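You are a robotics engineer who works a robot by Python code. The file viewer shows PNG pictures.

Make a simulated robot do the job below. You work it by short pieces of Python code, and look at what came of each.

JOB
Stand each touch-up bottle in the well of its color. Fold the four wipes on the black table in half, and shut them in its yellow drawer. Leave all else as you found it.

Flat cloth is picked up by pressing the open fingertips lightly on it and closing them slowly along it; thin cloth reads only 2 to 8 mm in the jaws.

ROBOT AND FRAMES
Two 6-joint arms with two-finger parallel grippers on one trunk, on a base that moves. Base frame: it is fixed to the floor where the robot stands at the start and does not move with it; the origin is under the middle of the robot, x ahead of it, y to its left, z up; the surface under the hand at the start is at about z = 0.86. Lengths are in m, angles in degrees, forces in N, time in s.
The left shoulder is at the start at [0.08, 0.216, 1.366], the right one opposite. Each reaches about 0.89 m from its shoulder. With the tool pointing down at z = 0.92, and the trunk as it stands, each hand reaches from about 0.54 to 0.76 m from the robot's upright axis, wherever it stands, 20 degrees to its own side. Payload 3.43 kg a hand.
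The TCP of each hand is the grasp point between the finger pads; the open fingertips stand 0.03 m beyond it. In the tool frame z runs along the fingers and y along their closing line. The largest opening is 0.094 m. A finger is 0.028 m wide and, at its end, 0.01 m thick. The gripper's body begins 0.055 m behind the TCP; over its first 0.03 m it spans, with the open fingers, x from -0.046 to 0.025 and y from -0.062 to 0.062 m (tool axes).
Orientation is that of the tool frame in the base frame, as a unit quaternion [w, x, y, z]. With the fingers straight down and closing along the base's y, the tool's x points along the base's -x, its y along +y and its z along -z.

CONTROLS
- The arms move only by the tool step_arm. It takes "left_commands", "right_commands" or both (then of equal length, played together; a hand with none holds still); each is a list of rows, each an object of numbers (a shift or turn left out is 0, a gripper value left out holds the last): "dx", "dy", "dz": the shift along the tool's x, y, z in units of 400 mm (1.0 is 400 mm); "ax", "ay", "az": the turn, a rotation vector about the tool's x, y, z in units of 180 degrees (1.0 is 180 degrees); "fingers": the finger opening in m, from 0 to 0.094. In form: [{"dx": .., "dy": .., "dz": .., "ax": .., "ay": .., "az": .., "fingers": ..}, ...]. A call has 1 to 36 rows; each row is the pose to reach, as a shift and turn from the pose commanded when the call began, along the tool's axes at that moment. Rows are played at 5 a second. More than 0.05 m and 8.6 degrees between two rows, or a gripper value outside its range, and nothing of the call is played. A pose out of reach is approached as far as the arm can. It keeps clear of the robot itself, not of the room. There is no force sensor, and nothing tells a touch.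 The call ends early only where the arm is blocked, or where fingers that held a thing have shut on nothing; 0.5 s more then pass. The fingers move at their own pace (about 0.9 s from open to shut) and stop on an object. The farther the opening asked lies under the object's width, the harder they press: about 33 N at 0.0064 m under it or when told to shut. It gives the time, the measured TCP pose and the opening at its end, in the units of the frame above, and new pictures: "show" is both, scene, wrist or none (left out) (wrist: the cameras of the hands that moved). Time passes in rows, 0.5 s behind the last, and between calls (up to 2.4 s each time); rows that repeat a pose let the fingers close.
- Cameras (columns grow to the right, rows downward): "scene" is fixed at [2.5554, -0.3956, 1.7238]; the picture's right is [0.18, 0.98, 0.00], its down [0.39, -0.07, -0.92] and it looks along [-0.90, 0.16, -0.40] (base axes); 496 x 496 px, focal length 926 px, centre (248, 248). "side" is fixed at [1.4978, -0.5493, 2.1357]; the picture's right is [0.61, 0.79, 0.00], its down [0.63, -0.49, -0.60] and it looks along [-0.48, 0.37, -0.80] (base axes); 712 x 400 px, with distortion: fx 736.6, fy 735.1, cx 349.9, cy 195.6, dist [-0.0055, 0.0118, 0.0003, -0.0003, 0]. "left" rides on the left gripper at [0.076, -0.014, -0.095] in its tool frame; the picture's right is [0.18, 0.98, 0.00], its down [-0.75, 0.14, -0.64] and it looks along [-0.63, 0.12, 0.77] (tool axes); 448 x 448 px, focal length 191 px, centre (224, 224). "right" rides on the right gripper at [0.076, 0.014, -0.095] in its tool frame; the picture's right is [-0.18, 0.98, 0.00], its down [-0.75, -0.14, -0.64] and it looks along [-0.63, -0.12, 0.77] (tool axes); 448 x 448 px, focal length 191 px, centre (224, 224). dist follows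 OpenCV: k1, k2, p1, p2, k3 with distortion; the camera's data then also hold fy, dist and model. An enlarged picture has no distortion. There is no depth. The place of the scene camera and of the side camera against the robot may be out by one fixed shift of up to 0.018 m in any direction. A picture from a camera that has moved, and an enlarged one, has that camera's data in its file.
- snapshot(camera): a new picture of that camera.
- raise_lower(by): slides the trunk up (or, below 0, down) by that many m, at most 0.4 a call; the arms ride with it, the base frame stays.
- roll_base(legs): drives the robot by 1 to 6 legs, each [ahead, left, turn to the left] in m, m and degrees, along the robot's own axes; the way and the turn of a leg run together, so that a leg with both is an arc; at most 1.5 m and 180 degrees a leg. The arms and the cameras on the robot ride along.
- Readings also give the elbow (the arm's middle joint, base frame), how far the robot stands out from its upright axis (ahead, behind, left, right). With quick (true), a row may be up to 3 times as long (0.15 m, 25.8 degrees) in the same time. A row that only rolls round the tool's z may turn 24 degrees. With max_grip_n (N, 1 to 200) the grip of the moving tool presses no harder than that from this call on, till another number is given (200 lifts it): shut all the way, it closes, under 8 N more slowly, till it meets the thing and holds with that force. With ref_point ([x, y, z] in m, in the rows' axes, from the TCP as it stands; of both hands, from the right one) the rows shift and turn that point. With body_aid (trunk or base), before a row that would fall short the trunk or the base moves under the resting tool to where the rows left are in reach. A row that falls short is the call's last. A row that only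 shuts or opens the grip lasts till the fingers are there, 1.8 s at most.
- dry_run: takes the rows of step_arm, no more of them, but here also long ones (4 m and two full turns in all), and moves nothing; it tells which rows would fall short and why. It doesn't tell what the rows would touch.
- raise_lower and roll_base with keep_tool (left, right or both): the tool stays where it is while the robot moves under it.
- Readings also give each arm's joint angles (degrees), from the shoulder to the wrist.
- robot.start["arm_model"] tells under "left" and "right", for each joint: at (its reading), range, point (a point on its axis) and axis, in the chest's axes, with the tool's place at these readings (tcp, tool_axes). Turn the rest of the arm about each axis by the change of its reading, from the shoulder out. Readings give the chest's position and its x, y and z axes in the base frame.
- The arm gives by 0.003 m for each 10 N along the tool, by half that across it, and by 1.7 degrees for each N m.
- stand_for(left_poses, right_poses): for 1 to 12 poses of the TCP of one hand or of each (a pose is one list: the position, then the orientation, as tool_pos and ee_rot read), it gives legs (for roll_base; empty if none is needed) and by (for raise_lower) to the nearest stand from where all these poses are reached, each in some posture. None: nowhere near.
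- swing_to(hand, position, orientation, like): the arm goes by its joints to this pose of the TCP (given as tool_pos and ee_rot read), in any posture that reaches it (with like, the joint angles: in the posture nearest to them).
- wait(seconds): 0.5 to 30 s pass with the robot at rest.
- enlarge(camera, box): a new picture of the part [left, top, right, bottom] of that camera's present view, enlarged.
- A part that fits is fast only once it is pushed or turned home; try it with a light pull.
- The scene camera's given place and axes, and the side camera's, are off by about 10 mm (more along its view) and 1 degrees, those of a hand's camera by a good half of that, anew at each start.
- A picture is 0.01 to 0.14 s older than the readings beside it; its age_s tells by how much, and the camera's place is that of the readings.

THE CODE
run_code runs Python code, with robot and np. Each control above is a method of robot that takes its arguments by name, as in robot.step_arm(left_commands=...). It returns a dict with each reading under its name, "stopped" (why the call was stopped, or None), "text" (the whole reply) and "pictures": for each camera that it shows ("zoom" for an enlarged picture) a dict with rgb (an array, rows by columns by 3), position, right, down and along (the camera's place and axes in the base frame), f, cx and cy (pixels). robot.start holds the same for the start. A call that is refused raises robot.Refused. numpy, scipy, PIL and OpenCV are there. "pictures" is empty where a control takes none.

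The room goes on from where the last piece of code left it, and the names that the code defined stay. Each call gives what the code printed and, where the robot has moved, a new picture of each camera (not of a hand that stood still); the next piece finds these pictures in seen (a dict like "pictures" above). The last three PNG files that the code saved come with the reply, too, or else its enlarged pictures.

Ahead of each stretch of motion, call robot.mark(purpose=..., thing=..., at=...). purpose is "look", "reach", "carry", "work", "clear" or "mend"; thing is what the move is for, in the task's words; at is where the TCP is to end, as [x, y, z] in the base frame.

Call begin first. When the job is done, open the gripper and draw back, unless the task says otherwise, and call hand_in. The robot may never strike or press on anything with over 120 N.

Request:
begin()

```text
The code runs in /workdir/runs/start0.
clock: 0.0
left_tool_pos: [0.5667, 0.3282, 0.9512]
left_ee_rot: [0.0, 0.0, 1.0, 0.0]
left_finger_gap: 0.094
left_joint angles: [13.0, 26.6, 0.0, 88.0, 0.0, -114.6, -13.0]
left_elbow: [0.27, 0.26, 1.058]
right_tool_pos: [0.513, -0.0898, 0.9282]
right_ee_rot: [0.0, 0.001, 1.0, 0.0]
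right_finger_gap: 0.094
right_joint angles: [-16.2, 18.0, 0.0, 97.0, 0.0, -115.1, 16.3]
right_elbow: [0.222, -0.174, 1.033]
trunk travel left (down, up): [-0.697, 0.143]
robot x, y, heading: [0.0018, 0.0007, 0.3]
stands out: [0.61, 0.33, 0.39, 0.3]
chest position: [0.0004, 0.0001, 1.3655]
chest axes: [[1.0, 0.0, -0.0003], [0.0, 1.0, -0.0001], [0.0003, 0.0001, 1.0]]
at 0 s; pictures: scene, right, left, side
```

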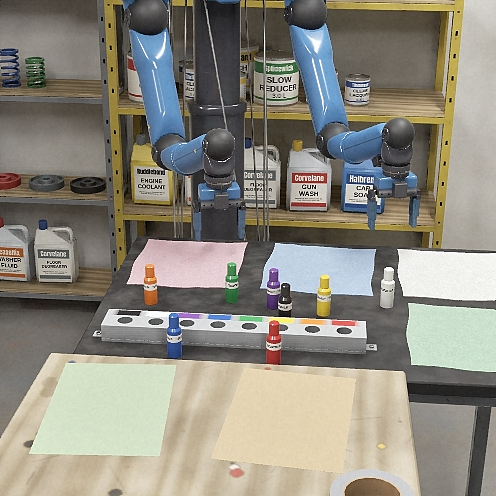

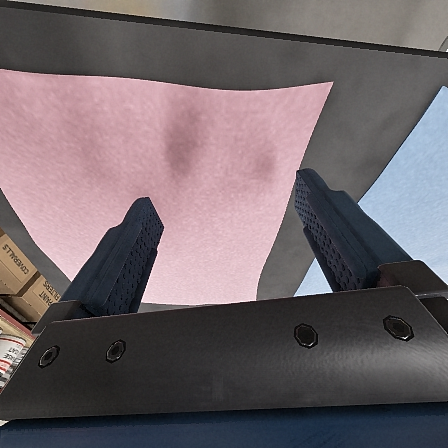

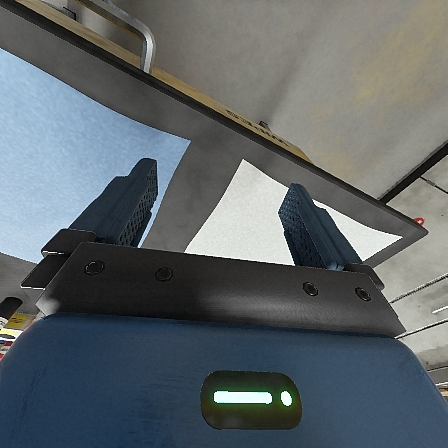

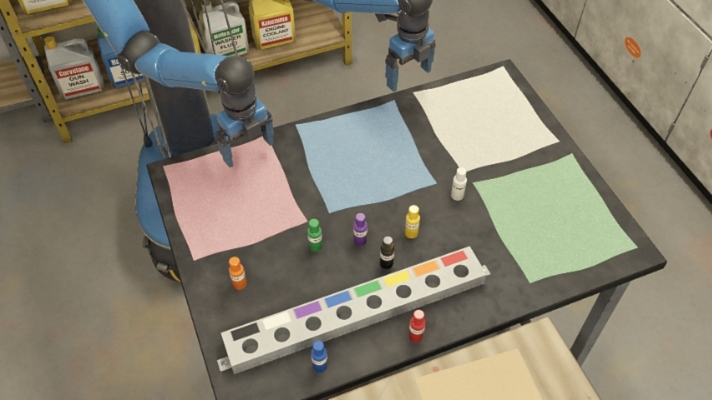

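```python
import json
from PIL import Image
print(robot.start.keys())
print(robot.start['arm_model'])
for k,v in robot.start['pictures'].items():
    print(k,{a:b for a,b in v.items() if a!='rgb'})
def zoom(cam,box,name=None):
    r=robot.enlarge(camera=cam,box=box)
    p=r['pictures']['zoom']
    if name: Image.fromarray(np.asarray(p['rgb']).astype('uint8')).save(name)
    return p
z1=zoom('side',[200,180,500,400],'z1.png')
z2=zoom('scene',[80,220,400,400],'z2.png')
print({a:b for a,b in z1.items() if a!='rgb'}, z1['rgb'].shape)
```

```text
dict_keys(['stopped', 'text', 'clock', 'left_tool_pos', 'left_ee_rot', 'left_finger_gap', 'left_joint angles', 'left_elbow', 'right_tool_pos', 'right_ee_rot', 'right_finger_gap', 'right_joint angles', 'right_elbow', 'trunk travel left (down, up)', 'robot x, y, heading', 'stands out', 'chest position', 'chest axes', 'pictures', 'arm_model'])
{'left': {'at': [13.02, 26.57, 0.0, 88.0, -0.01, -114.6, -13.01], 'range': [[-107.0, 107.0], [-66.0, 124.0], [0.0, 0.0], [2.0, 147.0], [-164.0, 164.0], [-115.0, 115.0], [-172.0, 172.0]], 'point': [[0.0796, 0.2156, 0.1021], [0.0796, 0.2156, 0.0002], [0.1271, 0.2265, -0.097], [0.2699, 0.2596, -0.3073], [0.375, 0.2838, -0.2987], [0.5663, 0.3281, -0.2088], [0.5663, 0.3281, -0.2788]], 'axis': [[-0.0003, -0.0001, 1.0], [0.2253, -0.9743, 0.0], [0.0, 0.0, 0.0], [0.2253, -0.9743, 0.0], [-0.8859, -0.2048, -0.4161], [0.2253, -0.9743, -0.0001], [0.0002, -0.0001, 1.0]], 'slides': [False, False, False, False, False, False, False], 'tcp': [0.5662, 0.3281, -0.4138], 'tool_axes': [[-1.0, -0.0002, 0.0002], [-0.0002, 1.0, 0.0001], [-0.0002, 0.0001, -1.0]]}, 'right': {'at': [-16.2, 18.04, 0.0, 97.02, -0.01, -115.09, 16.26], 'range': [[-107.0, 107.0], [-66.0, 124.0], [0.0, 0.0], [2.0, 147.0], [-164.0, 164.0], [-115.0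, 115.0], [-172.0, 172.0]], 'point': [[0.0796, -0.2157, 0.1021], [0.0796, -0.2157, 0.0002], [0.112, -0.2063, -0.1032], [0.2213, -0.1745, -0.3329], [0.3248, -0.1445, -0.3233], [0.5126, -0.0899, -0.2318], [0.5126, -0.0899, -0.3018]], 'axis': [[0.0003, 0.0001, -1.0], [0.279, -0.9603, 0.0], [0.0, 0.0, 0.0], [0.279, -0.9603, 0.0], [0.8698, 0.2527, 0.4238], [0.279, -0.9603, 0.0001], [-0.0002, -0.0002, -1.0]], 'slides': [False, False, False, False, False, False, False], 'tcp': [0.5126, -0.0899, -0.4368], 'tool_axes': [[-1.0, 0.001, 0.0002], [0.001, 1.0, -0.0002], [-0.0002, -0.0002, -1.0]]}}
scene {'position': array([ 2.5554, -0.3956,  1.7238]), 'right': array([0.1794, 0.9838, 0.    ]), 'down': array([ 0.3924, -0.0715, -0.917 ]), 'along': array([-0.9021,  0.1645, -0.3988]), 'f': 925.5, 'cx': 248.0, 'cy': 248.0, 'age_s': 0.077}
right {'position': array([ 0.4374, -0.0756,  1.0222]), 'right': array([ 1.860e-01,  9.825e-01, -8.000e-04]), 'down': array([ 0.7549, -0.1424,  0.6401]), 'along': array([ 0.6288, -0.1197, -0.7682]), 'f': 191.1, 'cx': 224.0, 'cy': 224.0, 'age_s': 0.029}
left {'position': array([0.4905, 0.3141, 1.0456]), 'right': array([-1.831e-01,  9.831e-01,  3.000e-04]), 'down': array([0.7553, 0.1405, 0.6402]), 'along': array([ 0.6293,  0.1175, -0.7683]), 'f': 191.1, 'cx': 224.0, 'cy': 224.0, 'age_s': 0.035}
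side {'position': array([ 1.4978, -0.5493,  2.1357]), 'right': array([0.6081, 0.7939, 0.    ]), 'down': array([ 0.6348, -0.4862, -0.6006]), 'along': array([-0.4768,  0.3652, -0.7996]), 'f': 736.6, 'cx': 349.9, 'cy': 195.6, 'fy': 735.1, 'dist': array([-0.0055,  0.0118,  0.0003, -0.0003,  0.    ]), 'model': 'radial', 'age_s': 0.121}
{'position': array([ 1.4978, -0.5493,  2.1357]), 'right': array([0.6081, 0.7939, 0.    ]), 'down': array([ 0.6348, -0.4862, -0.6006]), 'along': array([-0.4768,  0.3652, -0.7996]), 'f': 1328.3, 'cx': 355.7, 'cy': 28.0, 'age_s': 0.121} (398, 712, 3)
at 0 s; pictures: z1.png, z2.png
```

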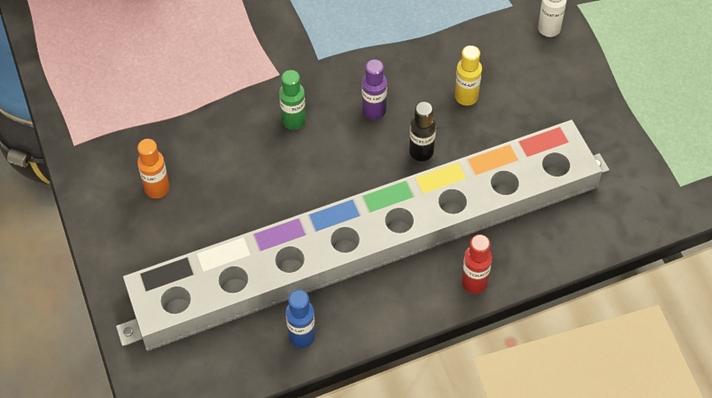

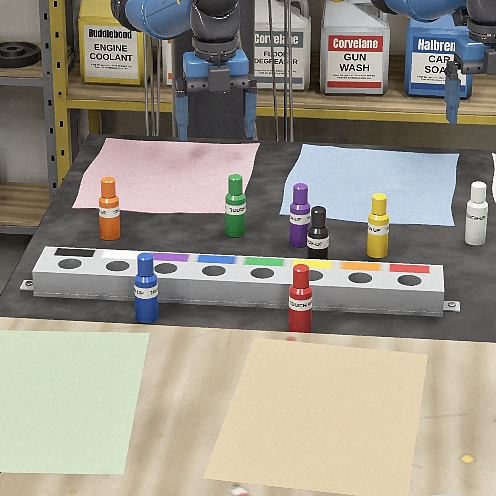

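```python
import cv2
from scipy.spatial.transform import Rotation as Rot
def ray(p,u,v):
    fx=p['f']; fy=p.get('fy',fx)
    if 'dist' in p and p.get('dist') is not None:
        K=np.array([[fx,0,p['cx']],[0,fy,p['cy']],[0,0,1]])
        xy=cv2.undistortPoints(np.array([[[u,v]]],float),K,np.array(p['dist'],float))[0,0]
    else: xy=((u-p['cx'])/fx,(v-p['cy'])/fy)
    d=np.array(p['along'])+xy[0]*np.array(p['right'])+xy[1]*np.array(p['down'])
    return np.array(p['position'],float),d/np.linalg.norm(d)
def onz(p,u,v,z):
    o,d=ray(p,u,v); return o+d*(z-o[2])/d[2]
def proj(p,X):
    d=np.array(X,float)-p['position']; z=d@p['along']
    return np.array([p['cx']+p['f']*(d@p['right'])/z,p['cy']+p.get('fy',p['f'])*(d@p['down'])/z])
def tri(obs):
    A=np.zeros((3,3));b=np.zeros(3)
    rs=[ray(*o) for o in obs]
    for o,d in rs:
        M=np.eye(3)-np.outer(d,d);A+=M;b+=M@o
    X=np.linalg.solve(A,b)
    return X,[float(np.linalg.norm(np.cross(X-o,d))) for o,d in rs]
def save(p,name,scale=1):
    im=Image.fromarray(np.asarray(p['rgb']).astype('uint8'))
    if scale!=1: im=im.resize((int(im.width*scale),int(im.height*scale)),Image.LANCZOS)
    im.save(name)
S0=dict(robot.start['pictures'])
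zl=zoom('left',[0,0,448,448]); save(zl,'zl.png',2)
zl2=zoom('left',[60,0,340,200]); save(zl2,'zl2.png',2)
save(S0['side'],'side.png',2)
np.set_printoptions(precision=4,suppress=True)
```

```text
at 0 s; pictures: zl.png, zl2.png, side.png
```

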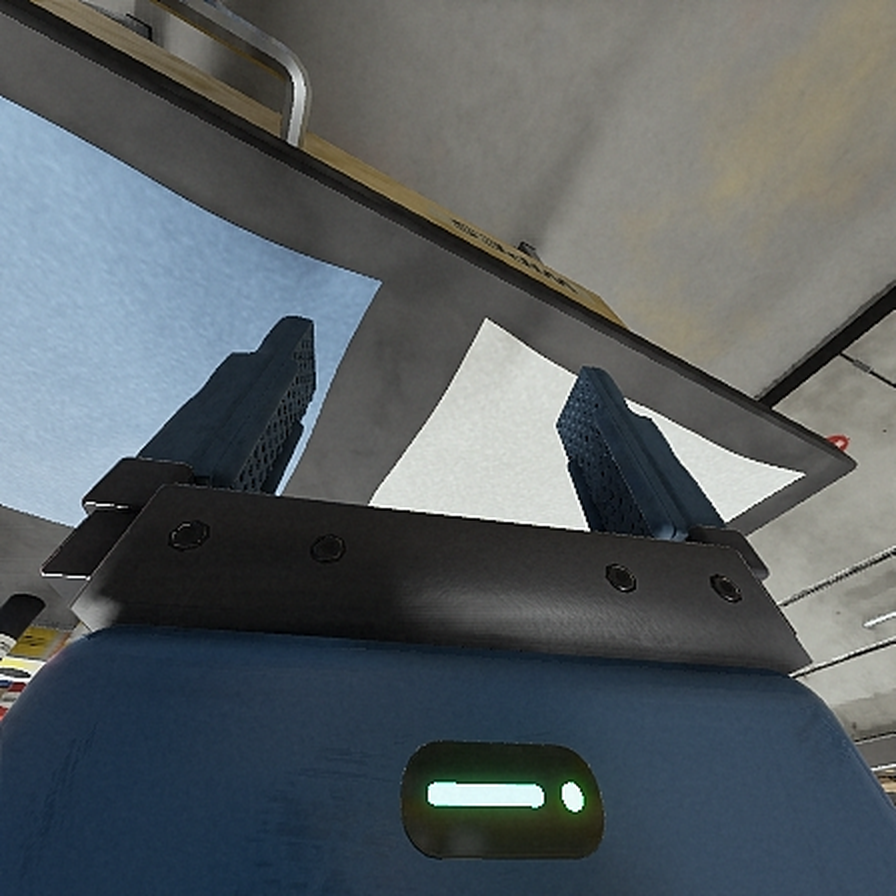

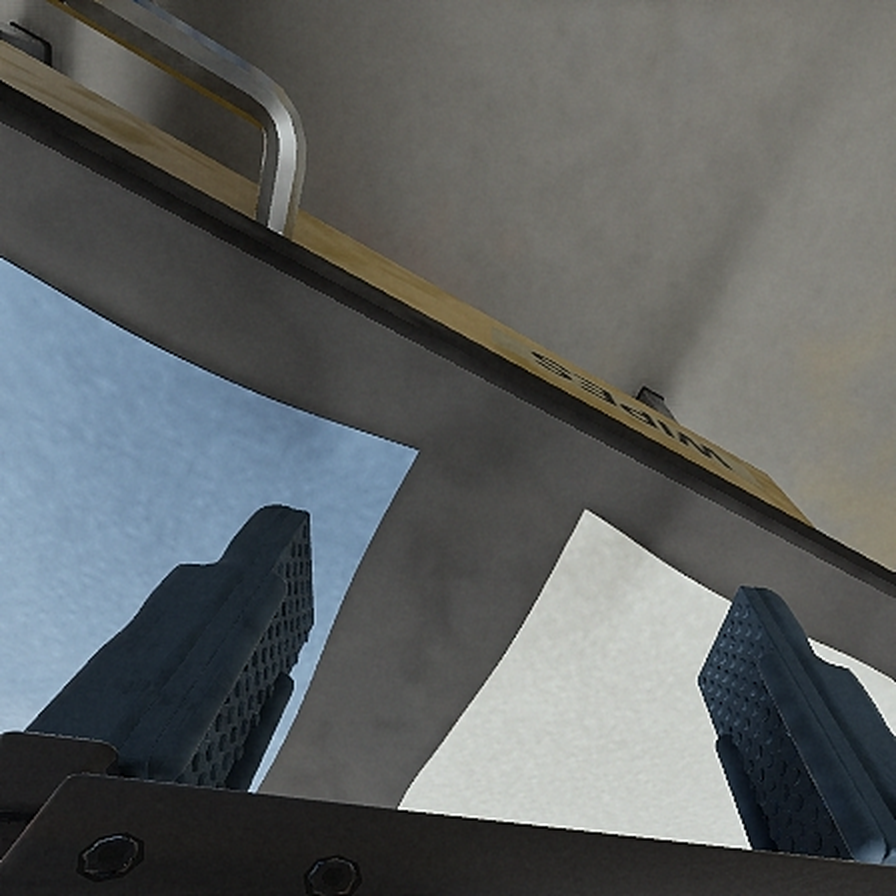

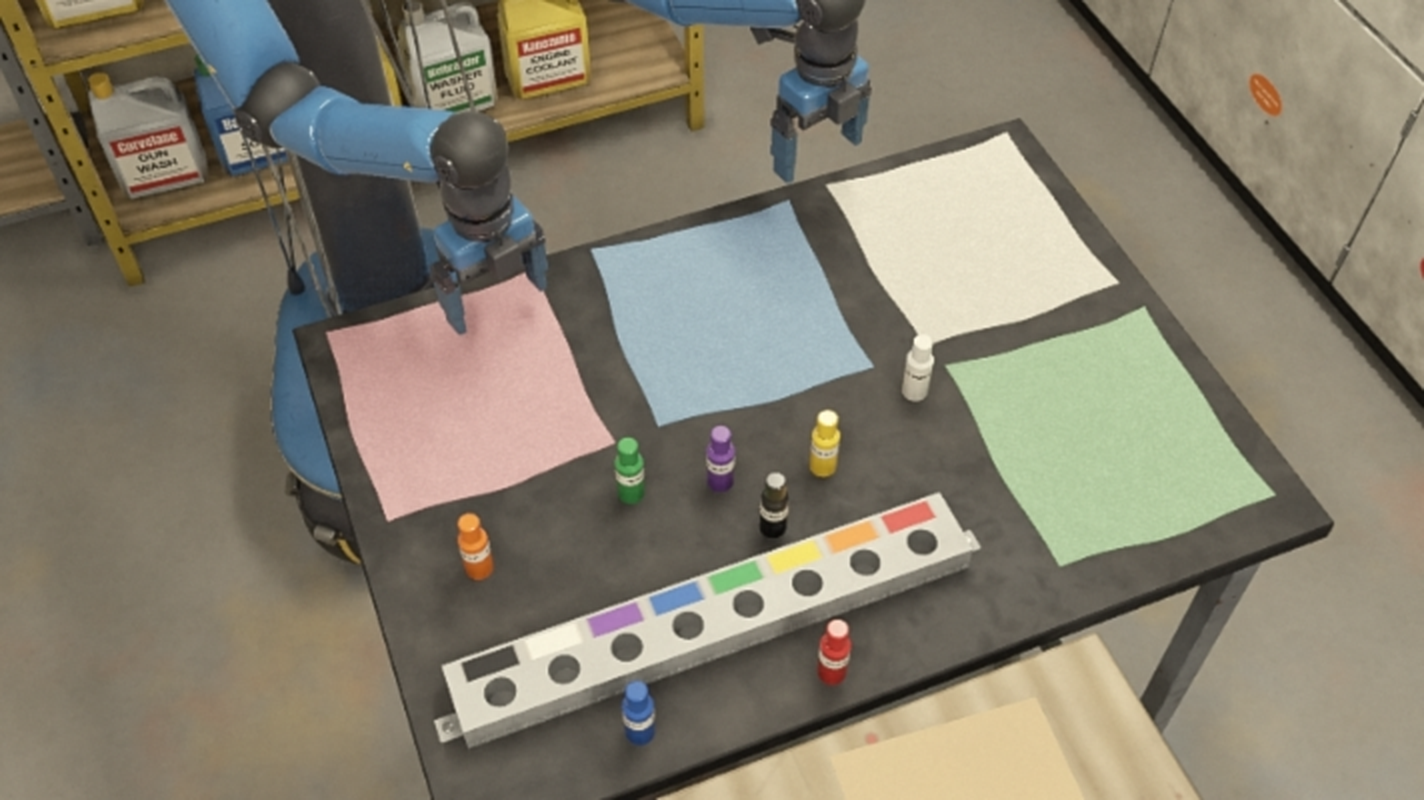

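```python
Z={}
Z['sdA']=zoom('side',[205,245,385,400]); save(Z['sdA'],'a.png',2)
Z['sdB']=zoom('side',[330,160,510,350]); save(Z['sdB'],'b.png',2)
Z['sdC']=zoom('side',[200,10,460,175]); save(Z['sdC'],'c.png',2)
for k in Z: print(k,Z[k]['f'],Z[k]['cx'],Z[k]['cy'])
```

```text
sdA 1885.8 496.5 -126.8
sdB 1538.2 209.4 74.4
sdC 1770.5 403.6 447.2
at 0 s; pictures: a.png, b.png, c.png
```

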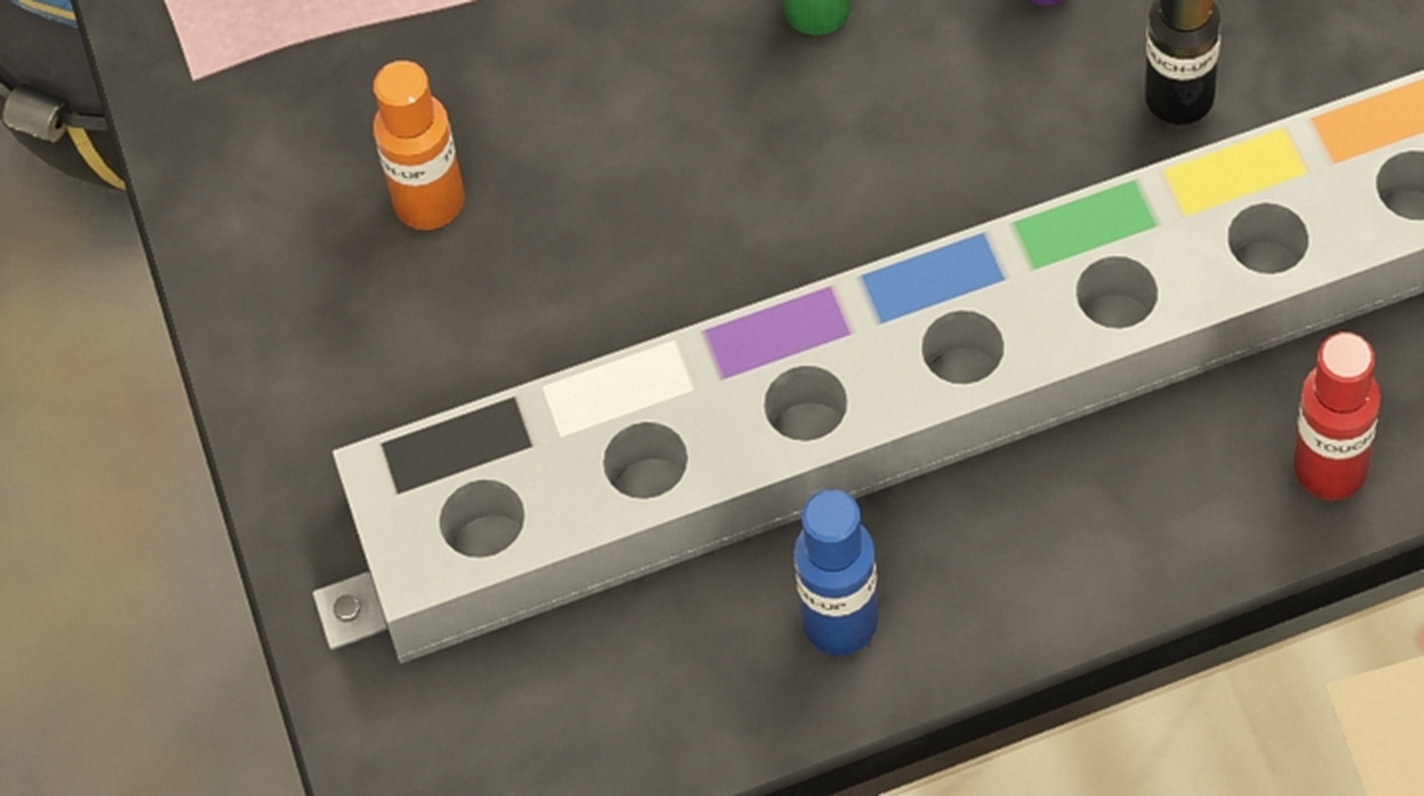

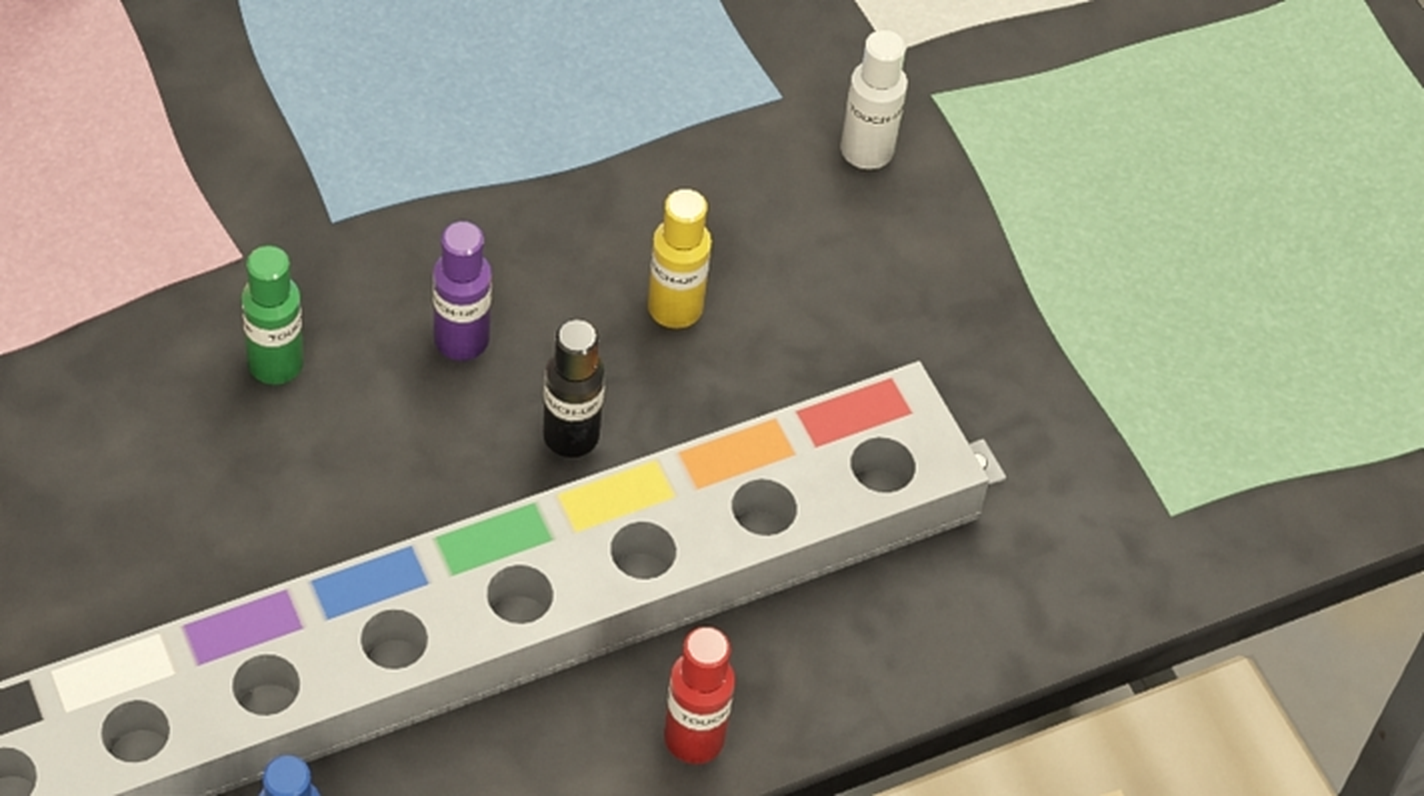

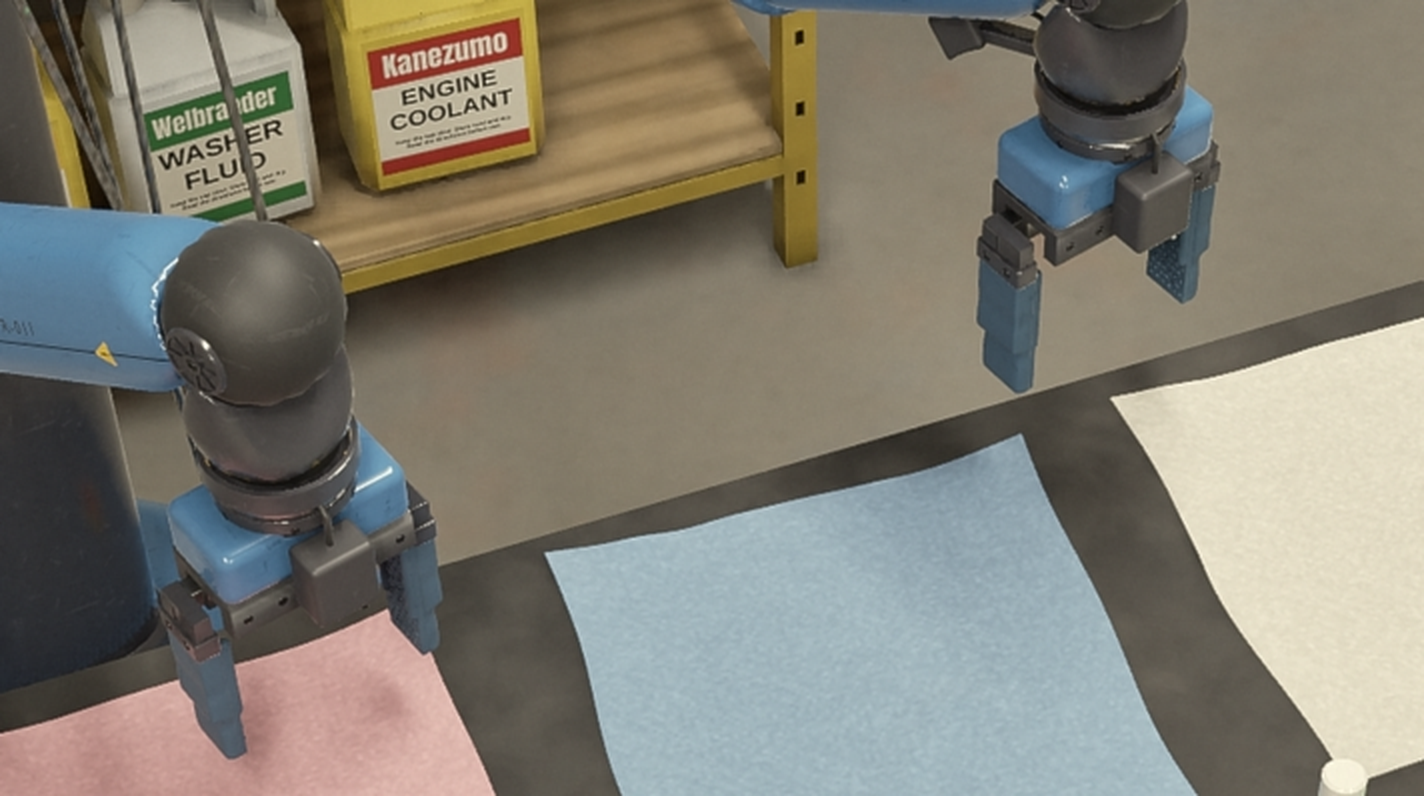

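```python
Z['scA']=zoom('scene',[85,225,245,385]); save(Z['scA'],'a.png',2)
Z['scB']=zoom('scene',[240,225,410,395]); save(Z['scB'],'b.png',2)
Z['scC']=zoom('scene',[180,120,496,436]); save(Z['scC'],'c.png',2)
for k in Z: print(k,Z[k]['f'],Z[k]['cx'],Z[k]['cy'])
```

```text
sdA 1885.8 496.5 -126.8
sdB 1538.2 209.4 74.4
sdC 1770.5 403.6 447.2
scA 2869.2 505.3 71.3
scB 2700.4 23.3 67.1
scC 1452.8 106.7 200.9
at 0 s; pictures: a.png, b.png, c.png
```

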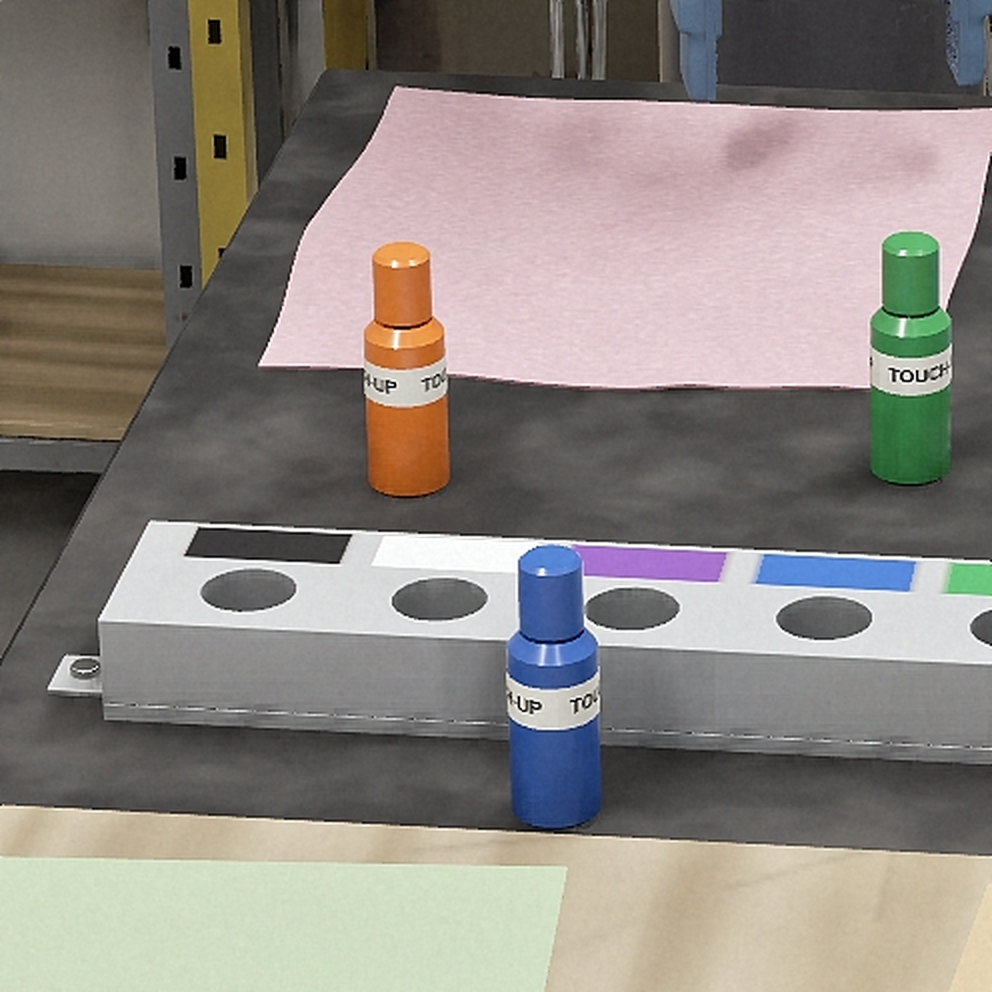

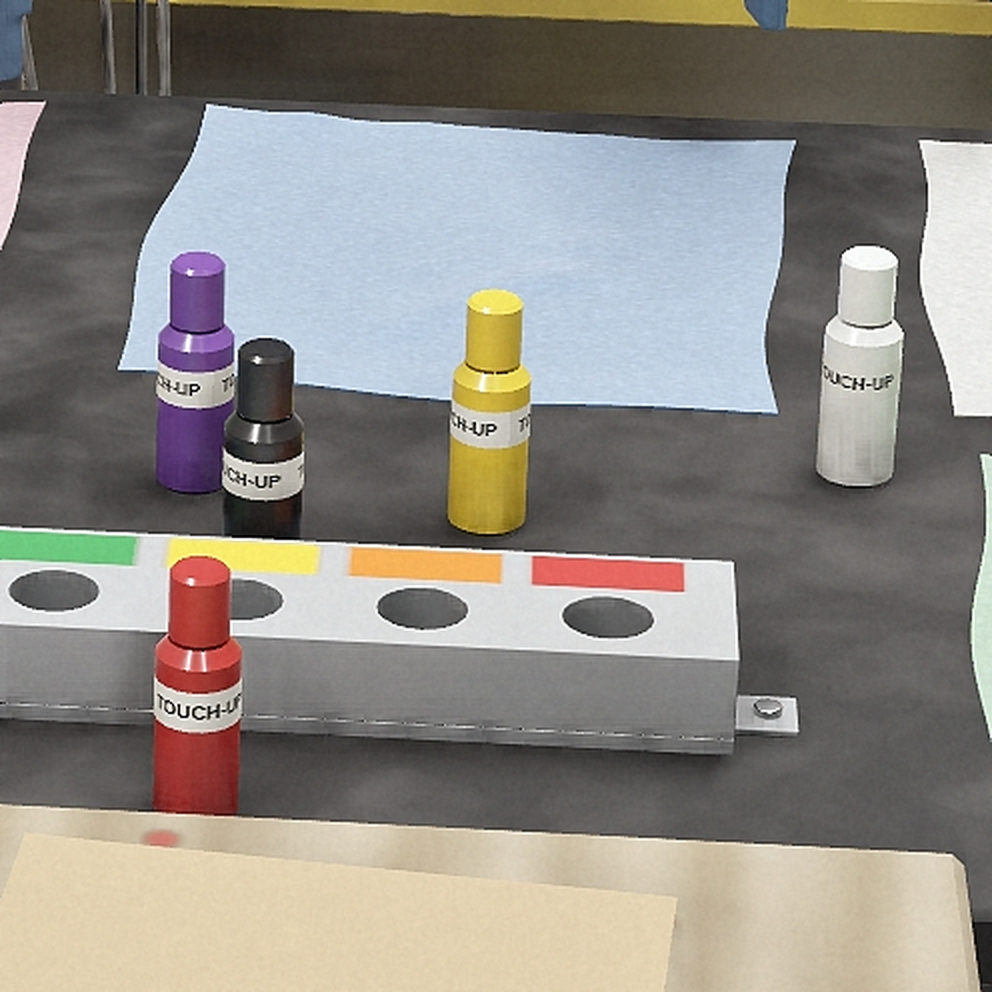

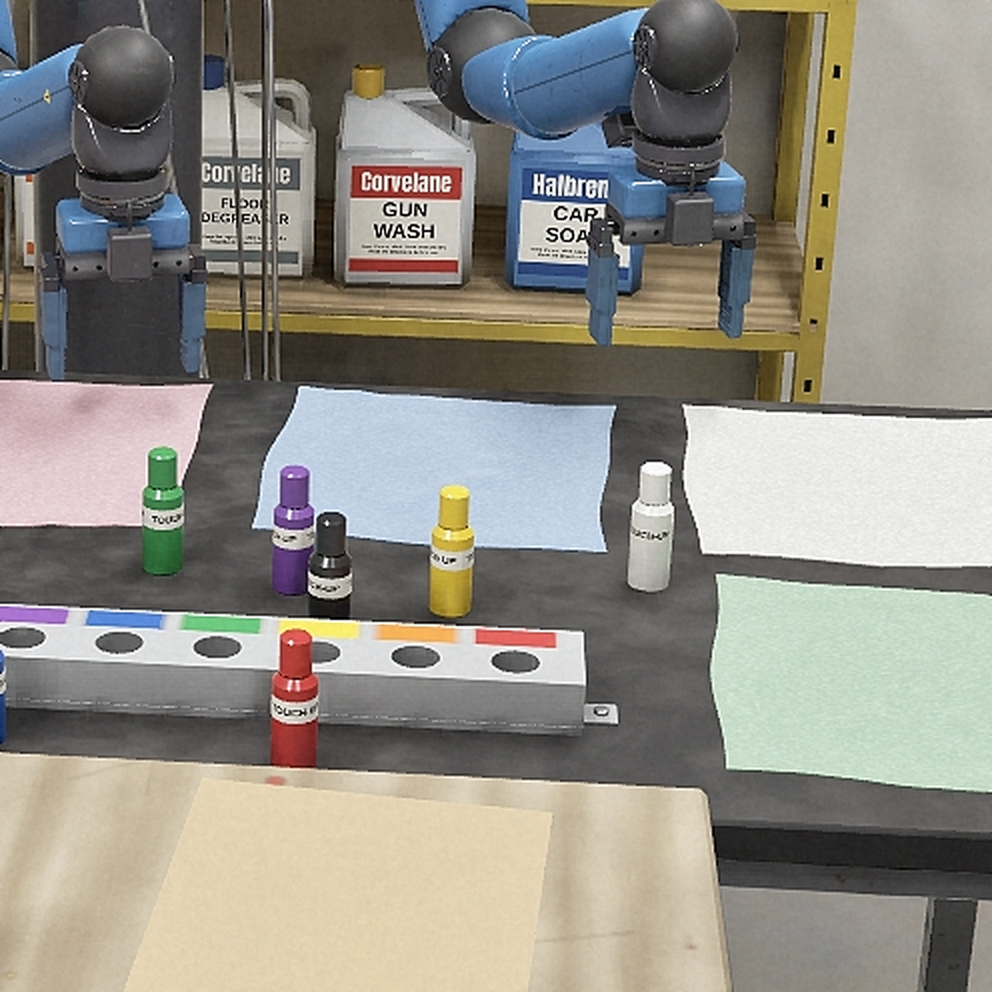

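```python
from scipy.optimize import least_squares
# views: name -> (picture, camera id, scale)
V={k:(Z[k],'side' if k.startswith('sd') else 'scene',2) for k in Z}
V['sd2']=(S0['side'],'side',2); V['L0']=(S0['left'],'left',2); V['R0']=(S0['right'],'right',1)
OBS={
'c_orange':{'sdA':(401,83),'scA':(401,255)},'c_blue':{'sdA':(831,514),'scA':(550,560)},
'c_red':{'sdA':(1346,355),'sdB':(707,647),'scB':(200,571)},'c_green':{'sdB':(268,263),'scA':(911,244)},
'c_purple':{'sdB':(463,238),'scB':(198,264)},'c_black':{'sdB':(577,336),'scB':(266,351)},
'c_yellow':{'sdB':(685,205),'scB':(495,302)},'c_white':{'sdB':(885,45),'scB':(869,257)},
'w_black':{'sdA':(482,518),'scA':(248,590)},'w_white':{'sdA':(645,460),'scA':(439,599),'sdB':(135,731)},
'w_purple':{'sdA':(805,403),'sdB':(266,685),'scA':(632,608)},'w_blue':{'sdA':(963,347),'sdB':(394,639),'scA':(824,618)},
'w_green':{'sdA':(1117,292),'sdB':(520,594),'scB':(53,591)},'w_yellow':{'sdA':(1268,238),'sdB':(643,550),'scB':(238,599)},
'w_orange':{'sdB':(764,507),'scB':(422,608)},'w_red':{'sdB':(883,464),'scB':(608,617)},
'r_nr':{'sdA':(333,451),'scA':(150,520)},'r_fr':{'sdA':(387,621),'scA':(99,621)},'t_rfr':{'sdA':(401,662),'scA':(104,719)},
'r_nl':{'sdB':(920,362),'scB':(734,561)},'r_fl':{'sdB':(986,481),'scB':(739,660)},'t_rfl':{'sdB':(981,517),'scB':(733,753)},
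't_pink_fr':{'sdA':(194,80),'scA':(259,365)},'t_pink_nr':{'scA':(396,86),'sd2':(328,332)},'t_pink_nl':{'scB':(46,101),'R0':(333,82)},
't_blue_nr':{'sdC':(545,551),'scB':(207,104),'R0':(444,86)},'t_blue_nl':{'sdC':(1021,434),'scB':(796,141),'L0':(381,281)},
't_blue_fr':{'sdB':(333,222),'scB':(118,369)},'t_blue_fl':{'sdB':(782,97),'scB':(776,413)},
't_white_nr':{'sdC':(1111,398),'scB':(919,140),'L0':(486,318)},'t_white_nl':{'sd2':(1007,133),'L0':(805,473)},
't_green_nr':{'sdB':(932,95),'scC':(717,574)},'t_green_fr':{'sdB':(1172,516),'scC':(727,767)},
}
CAMS=['side','scene','left','right']
def corr(p,c):
    # c: 6 values (shift, rotvec) in the camera's own axes
    R=np.array([p['right'],p['down'],p['along']],float).T
    U,_,Vt=np.linalg.svd(R);R=U@Vt
    R2=R@Rot.from_rotvec(c[3:]).as_matrix()
    q=dict(p);q['position']=np.array(p['position'])+R@c[:3];q['right'],q['down'],q['along']=R2.T
    return q
def projd(p,X):
    d=np.array(X,float)-p['position']; z=d@p['along']; x=d@p['right']/z;y=d@p['down']/z
    if p.get('dist') is not None:
        k=p['dist'];r2=x*x+y*y;s=1+k[0]*r2+k[1]*r2*r2
        x,y=x*s+2*k[2]*x*y+k[3]*(r2+2*x*x),y*s+k[2]*(r2+2*y*y)+2*k[3]*x*y
    return np.array([p['cx']+p['f']*x,p['cy']+p.get('fy',p['f'])*y])
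KNOWN={}
CC={c:np.zeros(6) for c in CAMS}
def BA(verbose=True):
    global CC,PT,LV
    names=list(OBS)
    X0=[]
    for n in names:
        if n in KNOWN: X0.append(KNOWN[n][0])
        elif len(OBS[n])>1: X0.append(tri([(corr(V[v][0],CC[V[v][1]]),u[0]/V[v][2],u[1]/V[v][2]) for v,u in OBS[n].items()])[0])
        else:
            v,u=list(OBS[n].items())[0]; X0.append(onz(corr(V[v][0],CC[V[v][1]]),u[0]/V[v][2],u[1]/V[v][2],0.86))
    x0=np.concatenate([np.concatenate([CC[c] for c in CAMS]),[0.86,0.895,0.945],np.ravel(X0)])
    def res(x,det=False):
        cc={c:x[6*i:6*i+6] for i,c in enumerate(CAMS)};lv=x[24:27];P=x[27:].reshape(-1,3)
        pv={v:corr(V[v][0],cc[V[v][1]]) for v in V}
        r=[];D=[]
        for n,X in zip(names,P):
            for v,u in OBS[n].items():
                e=projd(pv[v],X)*V[v][2]-np.array(u); s=1.5
                r+=list(e/s);D.append((n,v,e))
            if n in KNOWN: r+=list((X-KNOWN[n][0])/KNOWN[n][1])
            if n.startswith('t_'): r.append((X[2]-lv[0])/0.001)
            if n.startswith('w_') or n.startswith('r_'): r.append((X[2]-lv[1])/0.0003)
            if n.startswith('c_'): r.append((X[2]-lv[2])/0.0003)
        for c in CAMS:
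            fx=c in('side','scene')
            r+=list(cc[c][:3]/(0.014 if fx else 0.004))+list(cc[c][3:]/np.radians(0.8 if fx else 0.5))
        r.append((lv[0]-0.86)/0.01)
        return D if det else np.array(r)
    s=least_squares(res,x0,loss='soft_l1',f_scale=2.0,x_scale='jac')
    x=s.x;CC={c:x[6*i:6*i+6] for i,c in enumerate(CAMS)};LV=x[24:27];PT=dict(zip(names,x[27:].reshape(-1,3)))
    if verbose:
        for c in CAMS: print(c,CC[c][:3]*1000,np.degrees(CC[c][3:]))
        print('levels',LV,'cost',s.cost)
        for n,v,e in res(x,True):
            if np.linalg.norm(e)>3: print(' big',n,v,e)
BA()
for n in PT: print(n,PT[n])
def cp(p,cam): return corr(p,CC[cam])
sd=cp(S0['side'],'side')
for n,u in dict(tnr=(293,328),tnl=(1020,119),tfl=(1333,522),tr=(432,798),tf=(640,795),wfl=(1117,283),gnl=(1144,308),gfl=(1275,494),pfl=(614,441)).items(): print(n,onz(sd,u[0]/2,u[1]/2,LV[0]))
```

```text
side [ 1.6968 -5.4179  0.1831] [ 0.3658 -0.4842 -0.1358]
scene [ 0.2614 -6.3171 -2.1101] [ 1.0674  0.1105 -0.4426]
left [-0.8921  3.3931 -2.7686] [-0.3099  0.175   0.3577]
right [ 0.2643 -4.7933  4.3825] [ 0.0465 -0.2458 -0.1928]
levels [0.8651 0.8995 0.9499] cost 12.039076834536823
c_orange [ 0.7614 -0.2746  0.9499]
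c_blue [ 0.9997 -0.2489  0.9499]
c_red [ 1.0602 -0.0688  0.9499]
c_green [ 0.7801 -0.1023  0.9499]
c_purple [ 0.8245 -0.0205  0.9499]
c_black [ 0.9009 -0.0125  0.9499]
c_yellow [0.8735 0.0761 0.9499]
c_white [0.8578 0.219  0.9499]
w_black [ 0.9045 -0.3365  0.8995]
w_white [ 0.9208 -0.2772  0.8995]
w_purple [ 0.9372 -0.2178  0.8995]
w_blue [ 0.9536 -0.1585  0.8995]
w_green [ 0.97   -0.0992  0.8994]
w_yellow [ 0.9861 -0.0397  0.8995]
w_orange [1.0025 0.0195 0.8995]
w_red [1.0187 0.079  0.8995]
r_nr [ 0.8494 -0.3652  0.8995]
r_fr [ 0.9178 -0.384   0.8994]
t_rfr [ 0.9181 -0.3841  0.8647]
r_nl [0.9868 0.1321 0.8995]
r_fl [1.0549 0.1126 0.8994]
t_rfl [1.0556 0.1131 0.8653]
t_pink_fr [ 0.658  -0.3201  0.8652]
t_pink_nr [ 0.3972 -0.2495  0.8655]
t_pink_nl [ 0.4576 -0.0092  0.865 ]
t_blue_nr [0.472  0.0585 0.8654]
t_blue_nl [0.5507 0.2941 0.8649]
t_blue_fr [ 0.7285 -0.0299  0.8652]
t_blue_fl [0.8061 0.2059 0.8651]
t_white_nr [0.5588 0.3458 0.8652]
t_white_nl [0.6247 0.5849 0.8648]
t_green_nr [0.8528 0.2701 0.8651]
t_green_fr [1.1101 0.1861 0.8657]
tnr [ 0.3685 -0.2768  0.8651]
tnl [0.6168 0.6165 0.8651]
tfl [1.2405 0.4446 0.8651]
tr [ 0.9391 -0.4353  0.8651]
tf [ 1.0497 -0.2847  0.8651]
wfl [0.8829 0.5095 0.8651]
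gnl [0.9277 0.5059 0.8651]
gfl [1.1827 0.4246 0.8651]
pfl [ 0.7154 -0.0789  0.8651]
at 0 s; pictures: none, as the robot has not moved
```

```python
Z['sdD']=zoom('side',[60,0,330,290]); save(Z['sdD'],'a.png',2)
Z['scD']=zoom('scene',[100,0,360,260]); save(Z['scD'],'b.png',2)
Z['scE']=zoom('scene',[340,340,496,496]); save(Z['scE'],'c.png',1.5)
TH=-np.arctan2(PT['w_red'][0]-PT['w_black'][0],PT['w_red'][1]-PT['w_black'][1]);print(np.degrees(TH))
RT=Rot.from_euler('z',TH).as_matrix()
def T(p): return RT.T@np.array(p,float)   # base -> table axes
def B(p): return RT@np.array(p,float)
for n in PT: print(n,T(PT[n]))
L0=cp(S0['left'],'left')
for n,u in dict(edge1=(2,50),edge2=(630,328),edge3=(857,463),hleg=(292,148),hcorner=(298,62),hbar=(200,10),frontTL=(630,326),frontBL=(600,295),frontB=(305,132),frontB2=(30,0),thing=(525,245)).items():
    o,d=ray(L0,u[0]/2,u[1]/2);o=T(o);d=T(d)
    print(n,[ (o+d*(z-o[2])/d[2])[:2] for z in (0.865,0.83,0.79,0.75,0.70,0.0)])
print(T(L0['position']))
```

```text
-15.37250859314527
c_orange [ 0.807  -0.0629  0.9499]
c_blue [1.0299 0.025  0.9499]
c_red [1.0405 0.2147 0.9499]
c_green [0.7793 0.1081 0.9499]
c_purple [0.8004 0.1988 0.9499]
c_black [0.872  0.2268 0.9499]
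c_yellow [0.8221 0.305  0.9499]
c_white [0.7691 0.4386 0.9499]
w_black [ 0.9613 -0.0847  0.8995]
w_white [ 0.9614 -0.0232  0.8995]
w_purple [0.9614 0.0384 0.8995]
w_blue [0.9615 0.1    0.8995]
w_green [0.9616 0.1614 0.8994]
w_yellow [0.9614 0.2231 0.8995]
w_orange [0.9615 0.2846 0.8995]
w_red [0.9613 0.3463 0.8995]
r_nr [ 0.9158 -0.127   0.8995]
r_fr [ 0.9867 -0.127   0.8994]
t_rfr [ 0.987  -0.1269  0.8647]
r_nl [0.9165 0.389  0.8995]
r_fl [0.9873 0.3882 0.8994]
t_rfl [0.9879 0.3889 0.8653]
t_pink_fr [ 0.7193 -0.1342  0.8652]
t_pink_nr [ 0.4491 -0.1353  0.8655]
t_pink_nl [0.4437 0.1125 0.865 ]
t_blue_nr [0.4396 0.1815 0.8654]
t_blue_nl [0.4531 0.4296 0.8649]
t_blue_fr [0.7103 0.1642 0.8652]
t_blue_fl [0.7226 0.4122 0.8651]
t_white_nr [0.4471 0.4815 0.8652]
t_white_nl [0.4473 0.7296 0.8648]
t_green_nr [0.7506 0.4865 0.8651]
t_green_fr [1.0211 0.4738 0.8657]
edge1 [array([0.4377, 0.2905]), array([0.4466, 0.2636]), array([0.4567, 0.2329]), array([0.4669, 0.2022]), array([0.4796, 0.1638]), array([ 0.6571, -0.3737])]
edge2 [array([0.4204, 0.5495]), array([0.426 , 0.5717]), array([0.4324, 0.597 ]), array([0.4388, 0.6223]), array([0.4468, 0.654 ]), array([0.5588, 1.0973])]
edge3 [array([0.4262, 0.7509]), array([0.4329, 0.8112]), array([0.4405, 0.8801]), array([0.4482, 0.9489]), array([0.4577, 1.0351]), array([0.5916, 2.2406])]
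hleg [array([0.4218, 0.383 ]), array([0.4277, 0.3736]), array([0.4344, 0.3629]), array([0.4411, 0.3522]), array([0.4495, 0.3388]), array([0.5668, 0.1514])]
hcorner [array([0.3975, 0.3802]), array([0.3988, 0.3703]), array([0.4002, 0.359 ]), array([0.4016, 0.3477]), array([0.4034, 0.3336]), array([0.4287, 0.1358])]
hbar [array([0.3992, 0.3495]), array([0.4008, 0.3338]), array([0.4027, 0.3159]), array([0.4045, 0.2979]), array([0.4068, 0.2755]), array([ 0.4386, -0.0385])]
frontTL [array([0.4196, 0.5488]), array([0.4251, 0.5708]), array([0.4313, 0.596 ]), array([0.4375, 0.6212]), array([0.4453, 0.6526]), array([0.5543, 1.0931])]
frontBL [array([0.4142, 0.5251]), array([0.4186, 0.5427]), array([0.4236, 0.5627]), array([0.4287, 0.5828]), array([0.435 , 0.6078]), array([0.5233, 0.9587])]
frontB [array([0.415 , 0.3864]), array([0.4195, 0.3777]), array([0.4247, 0.3677]), array([0.43  , 0.3577]), array([0.4365, 0.3453]), array([0.5278, 0.1708])]
frontB2 [array([0.4203, 0.301 ]), array([0.4259, 0.2762]), array([0.4323, 0.2477]), array([0.4387, 0.2193]), array([0.4467, 0.1838]), array([ 0.5585, -0.3137])]
thing [array([0.4115, 0.4812]), array([0.4154, 0.4904]), array([0.4199, 0.501 ]), array([0.4244, 0.5115]), array([0.43  , 0.5247]), array([0.5083, 0.7093])]
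[0.3908 0.4325 1.0499]
at 0 s; pictures: a.png, b.png, c.png
```

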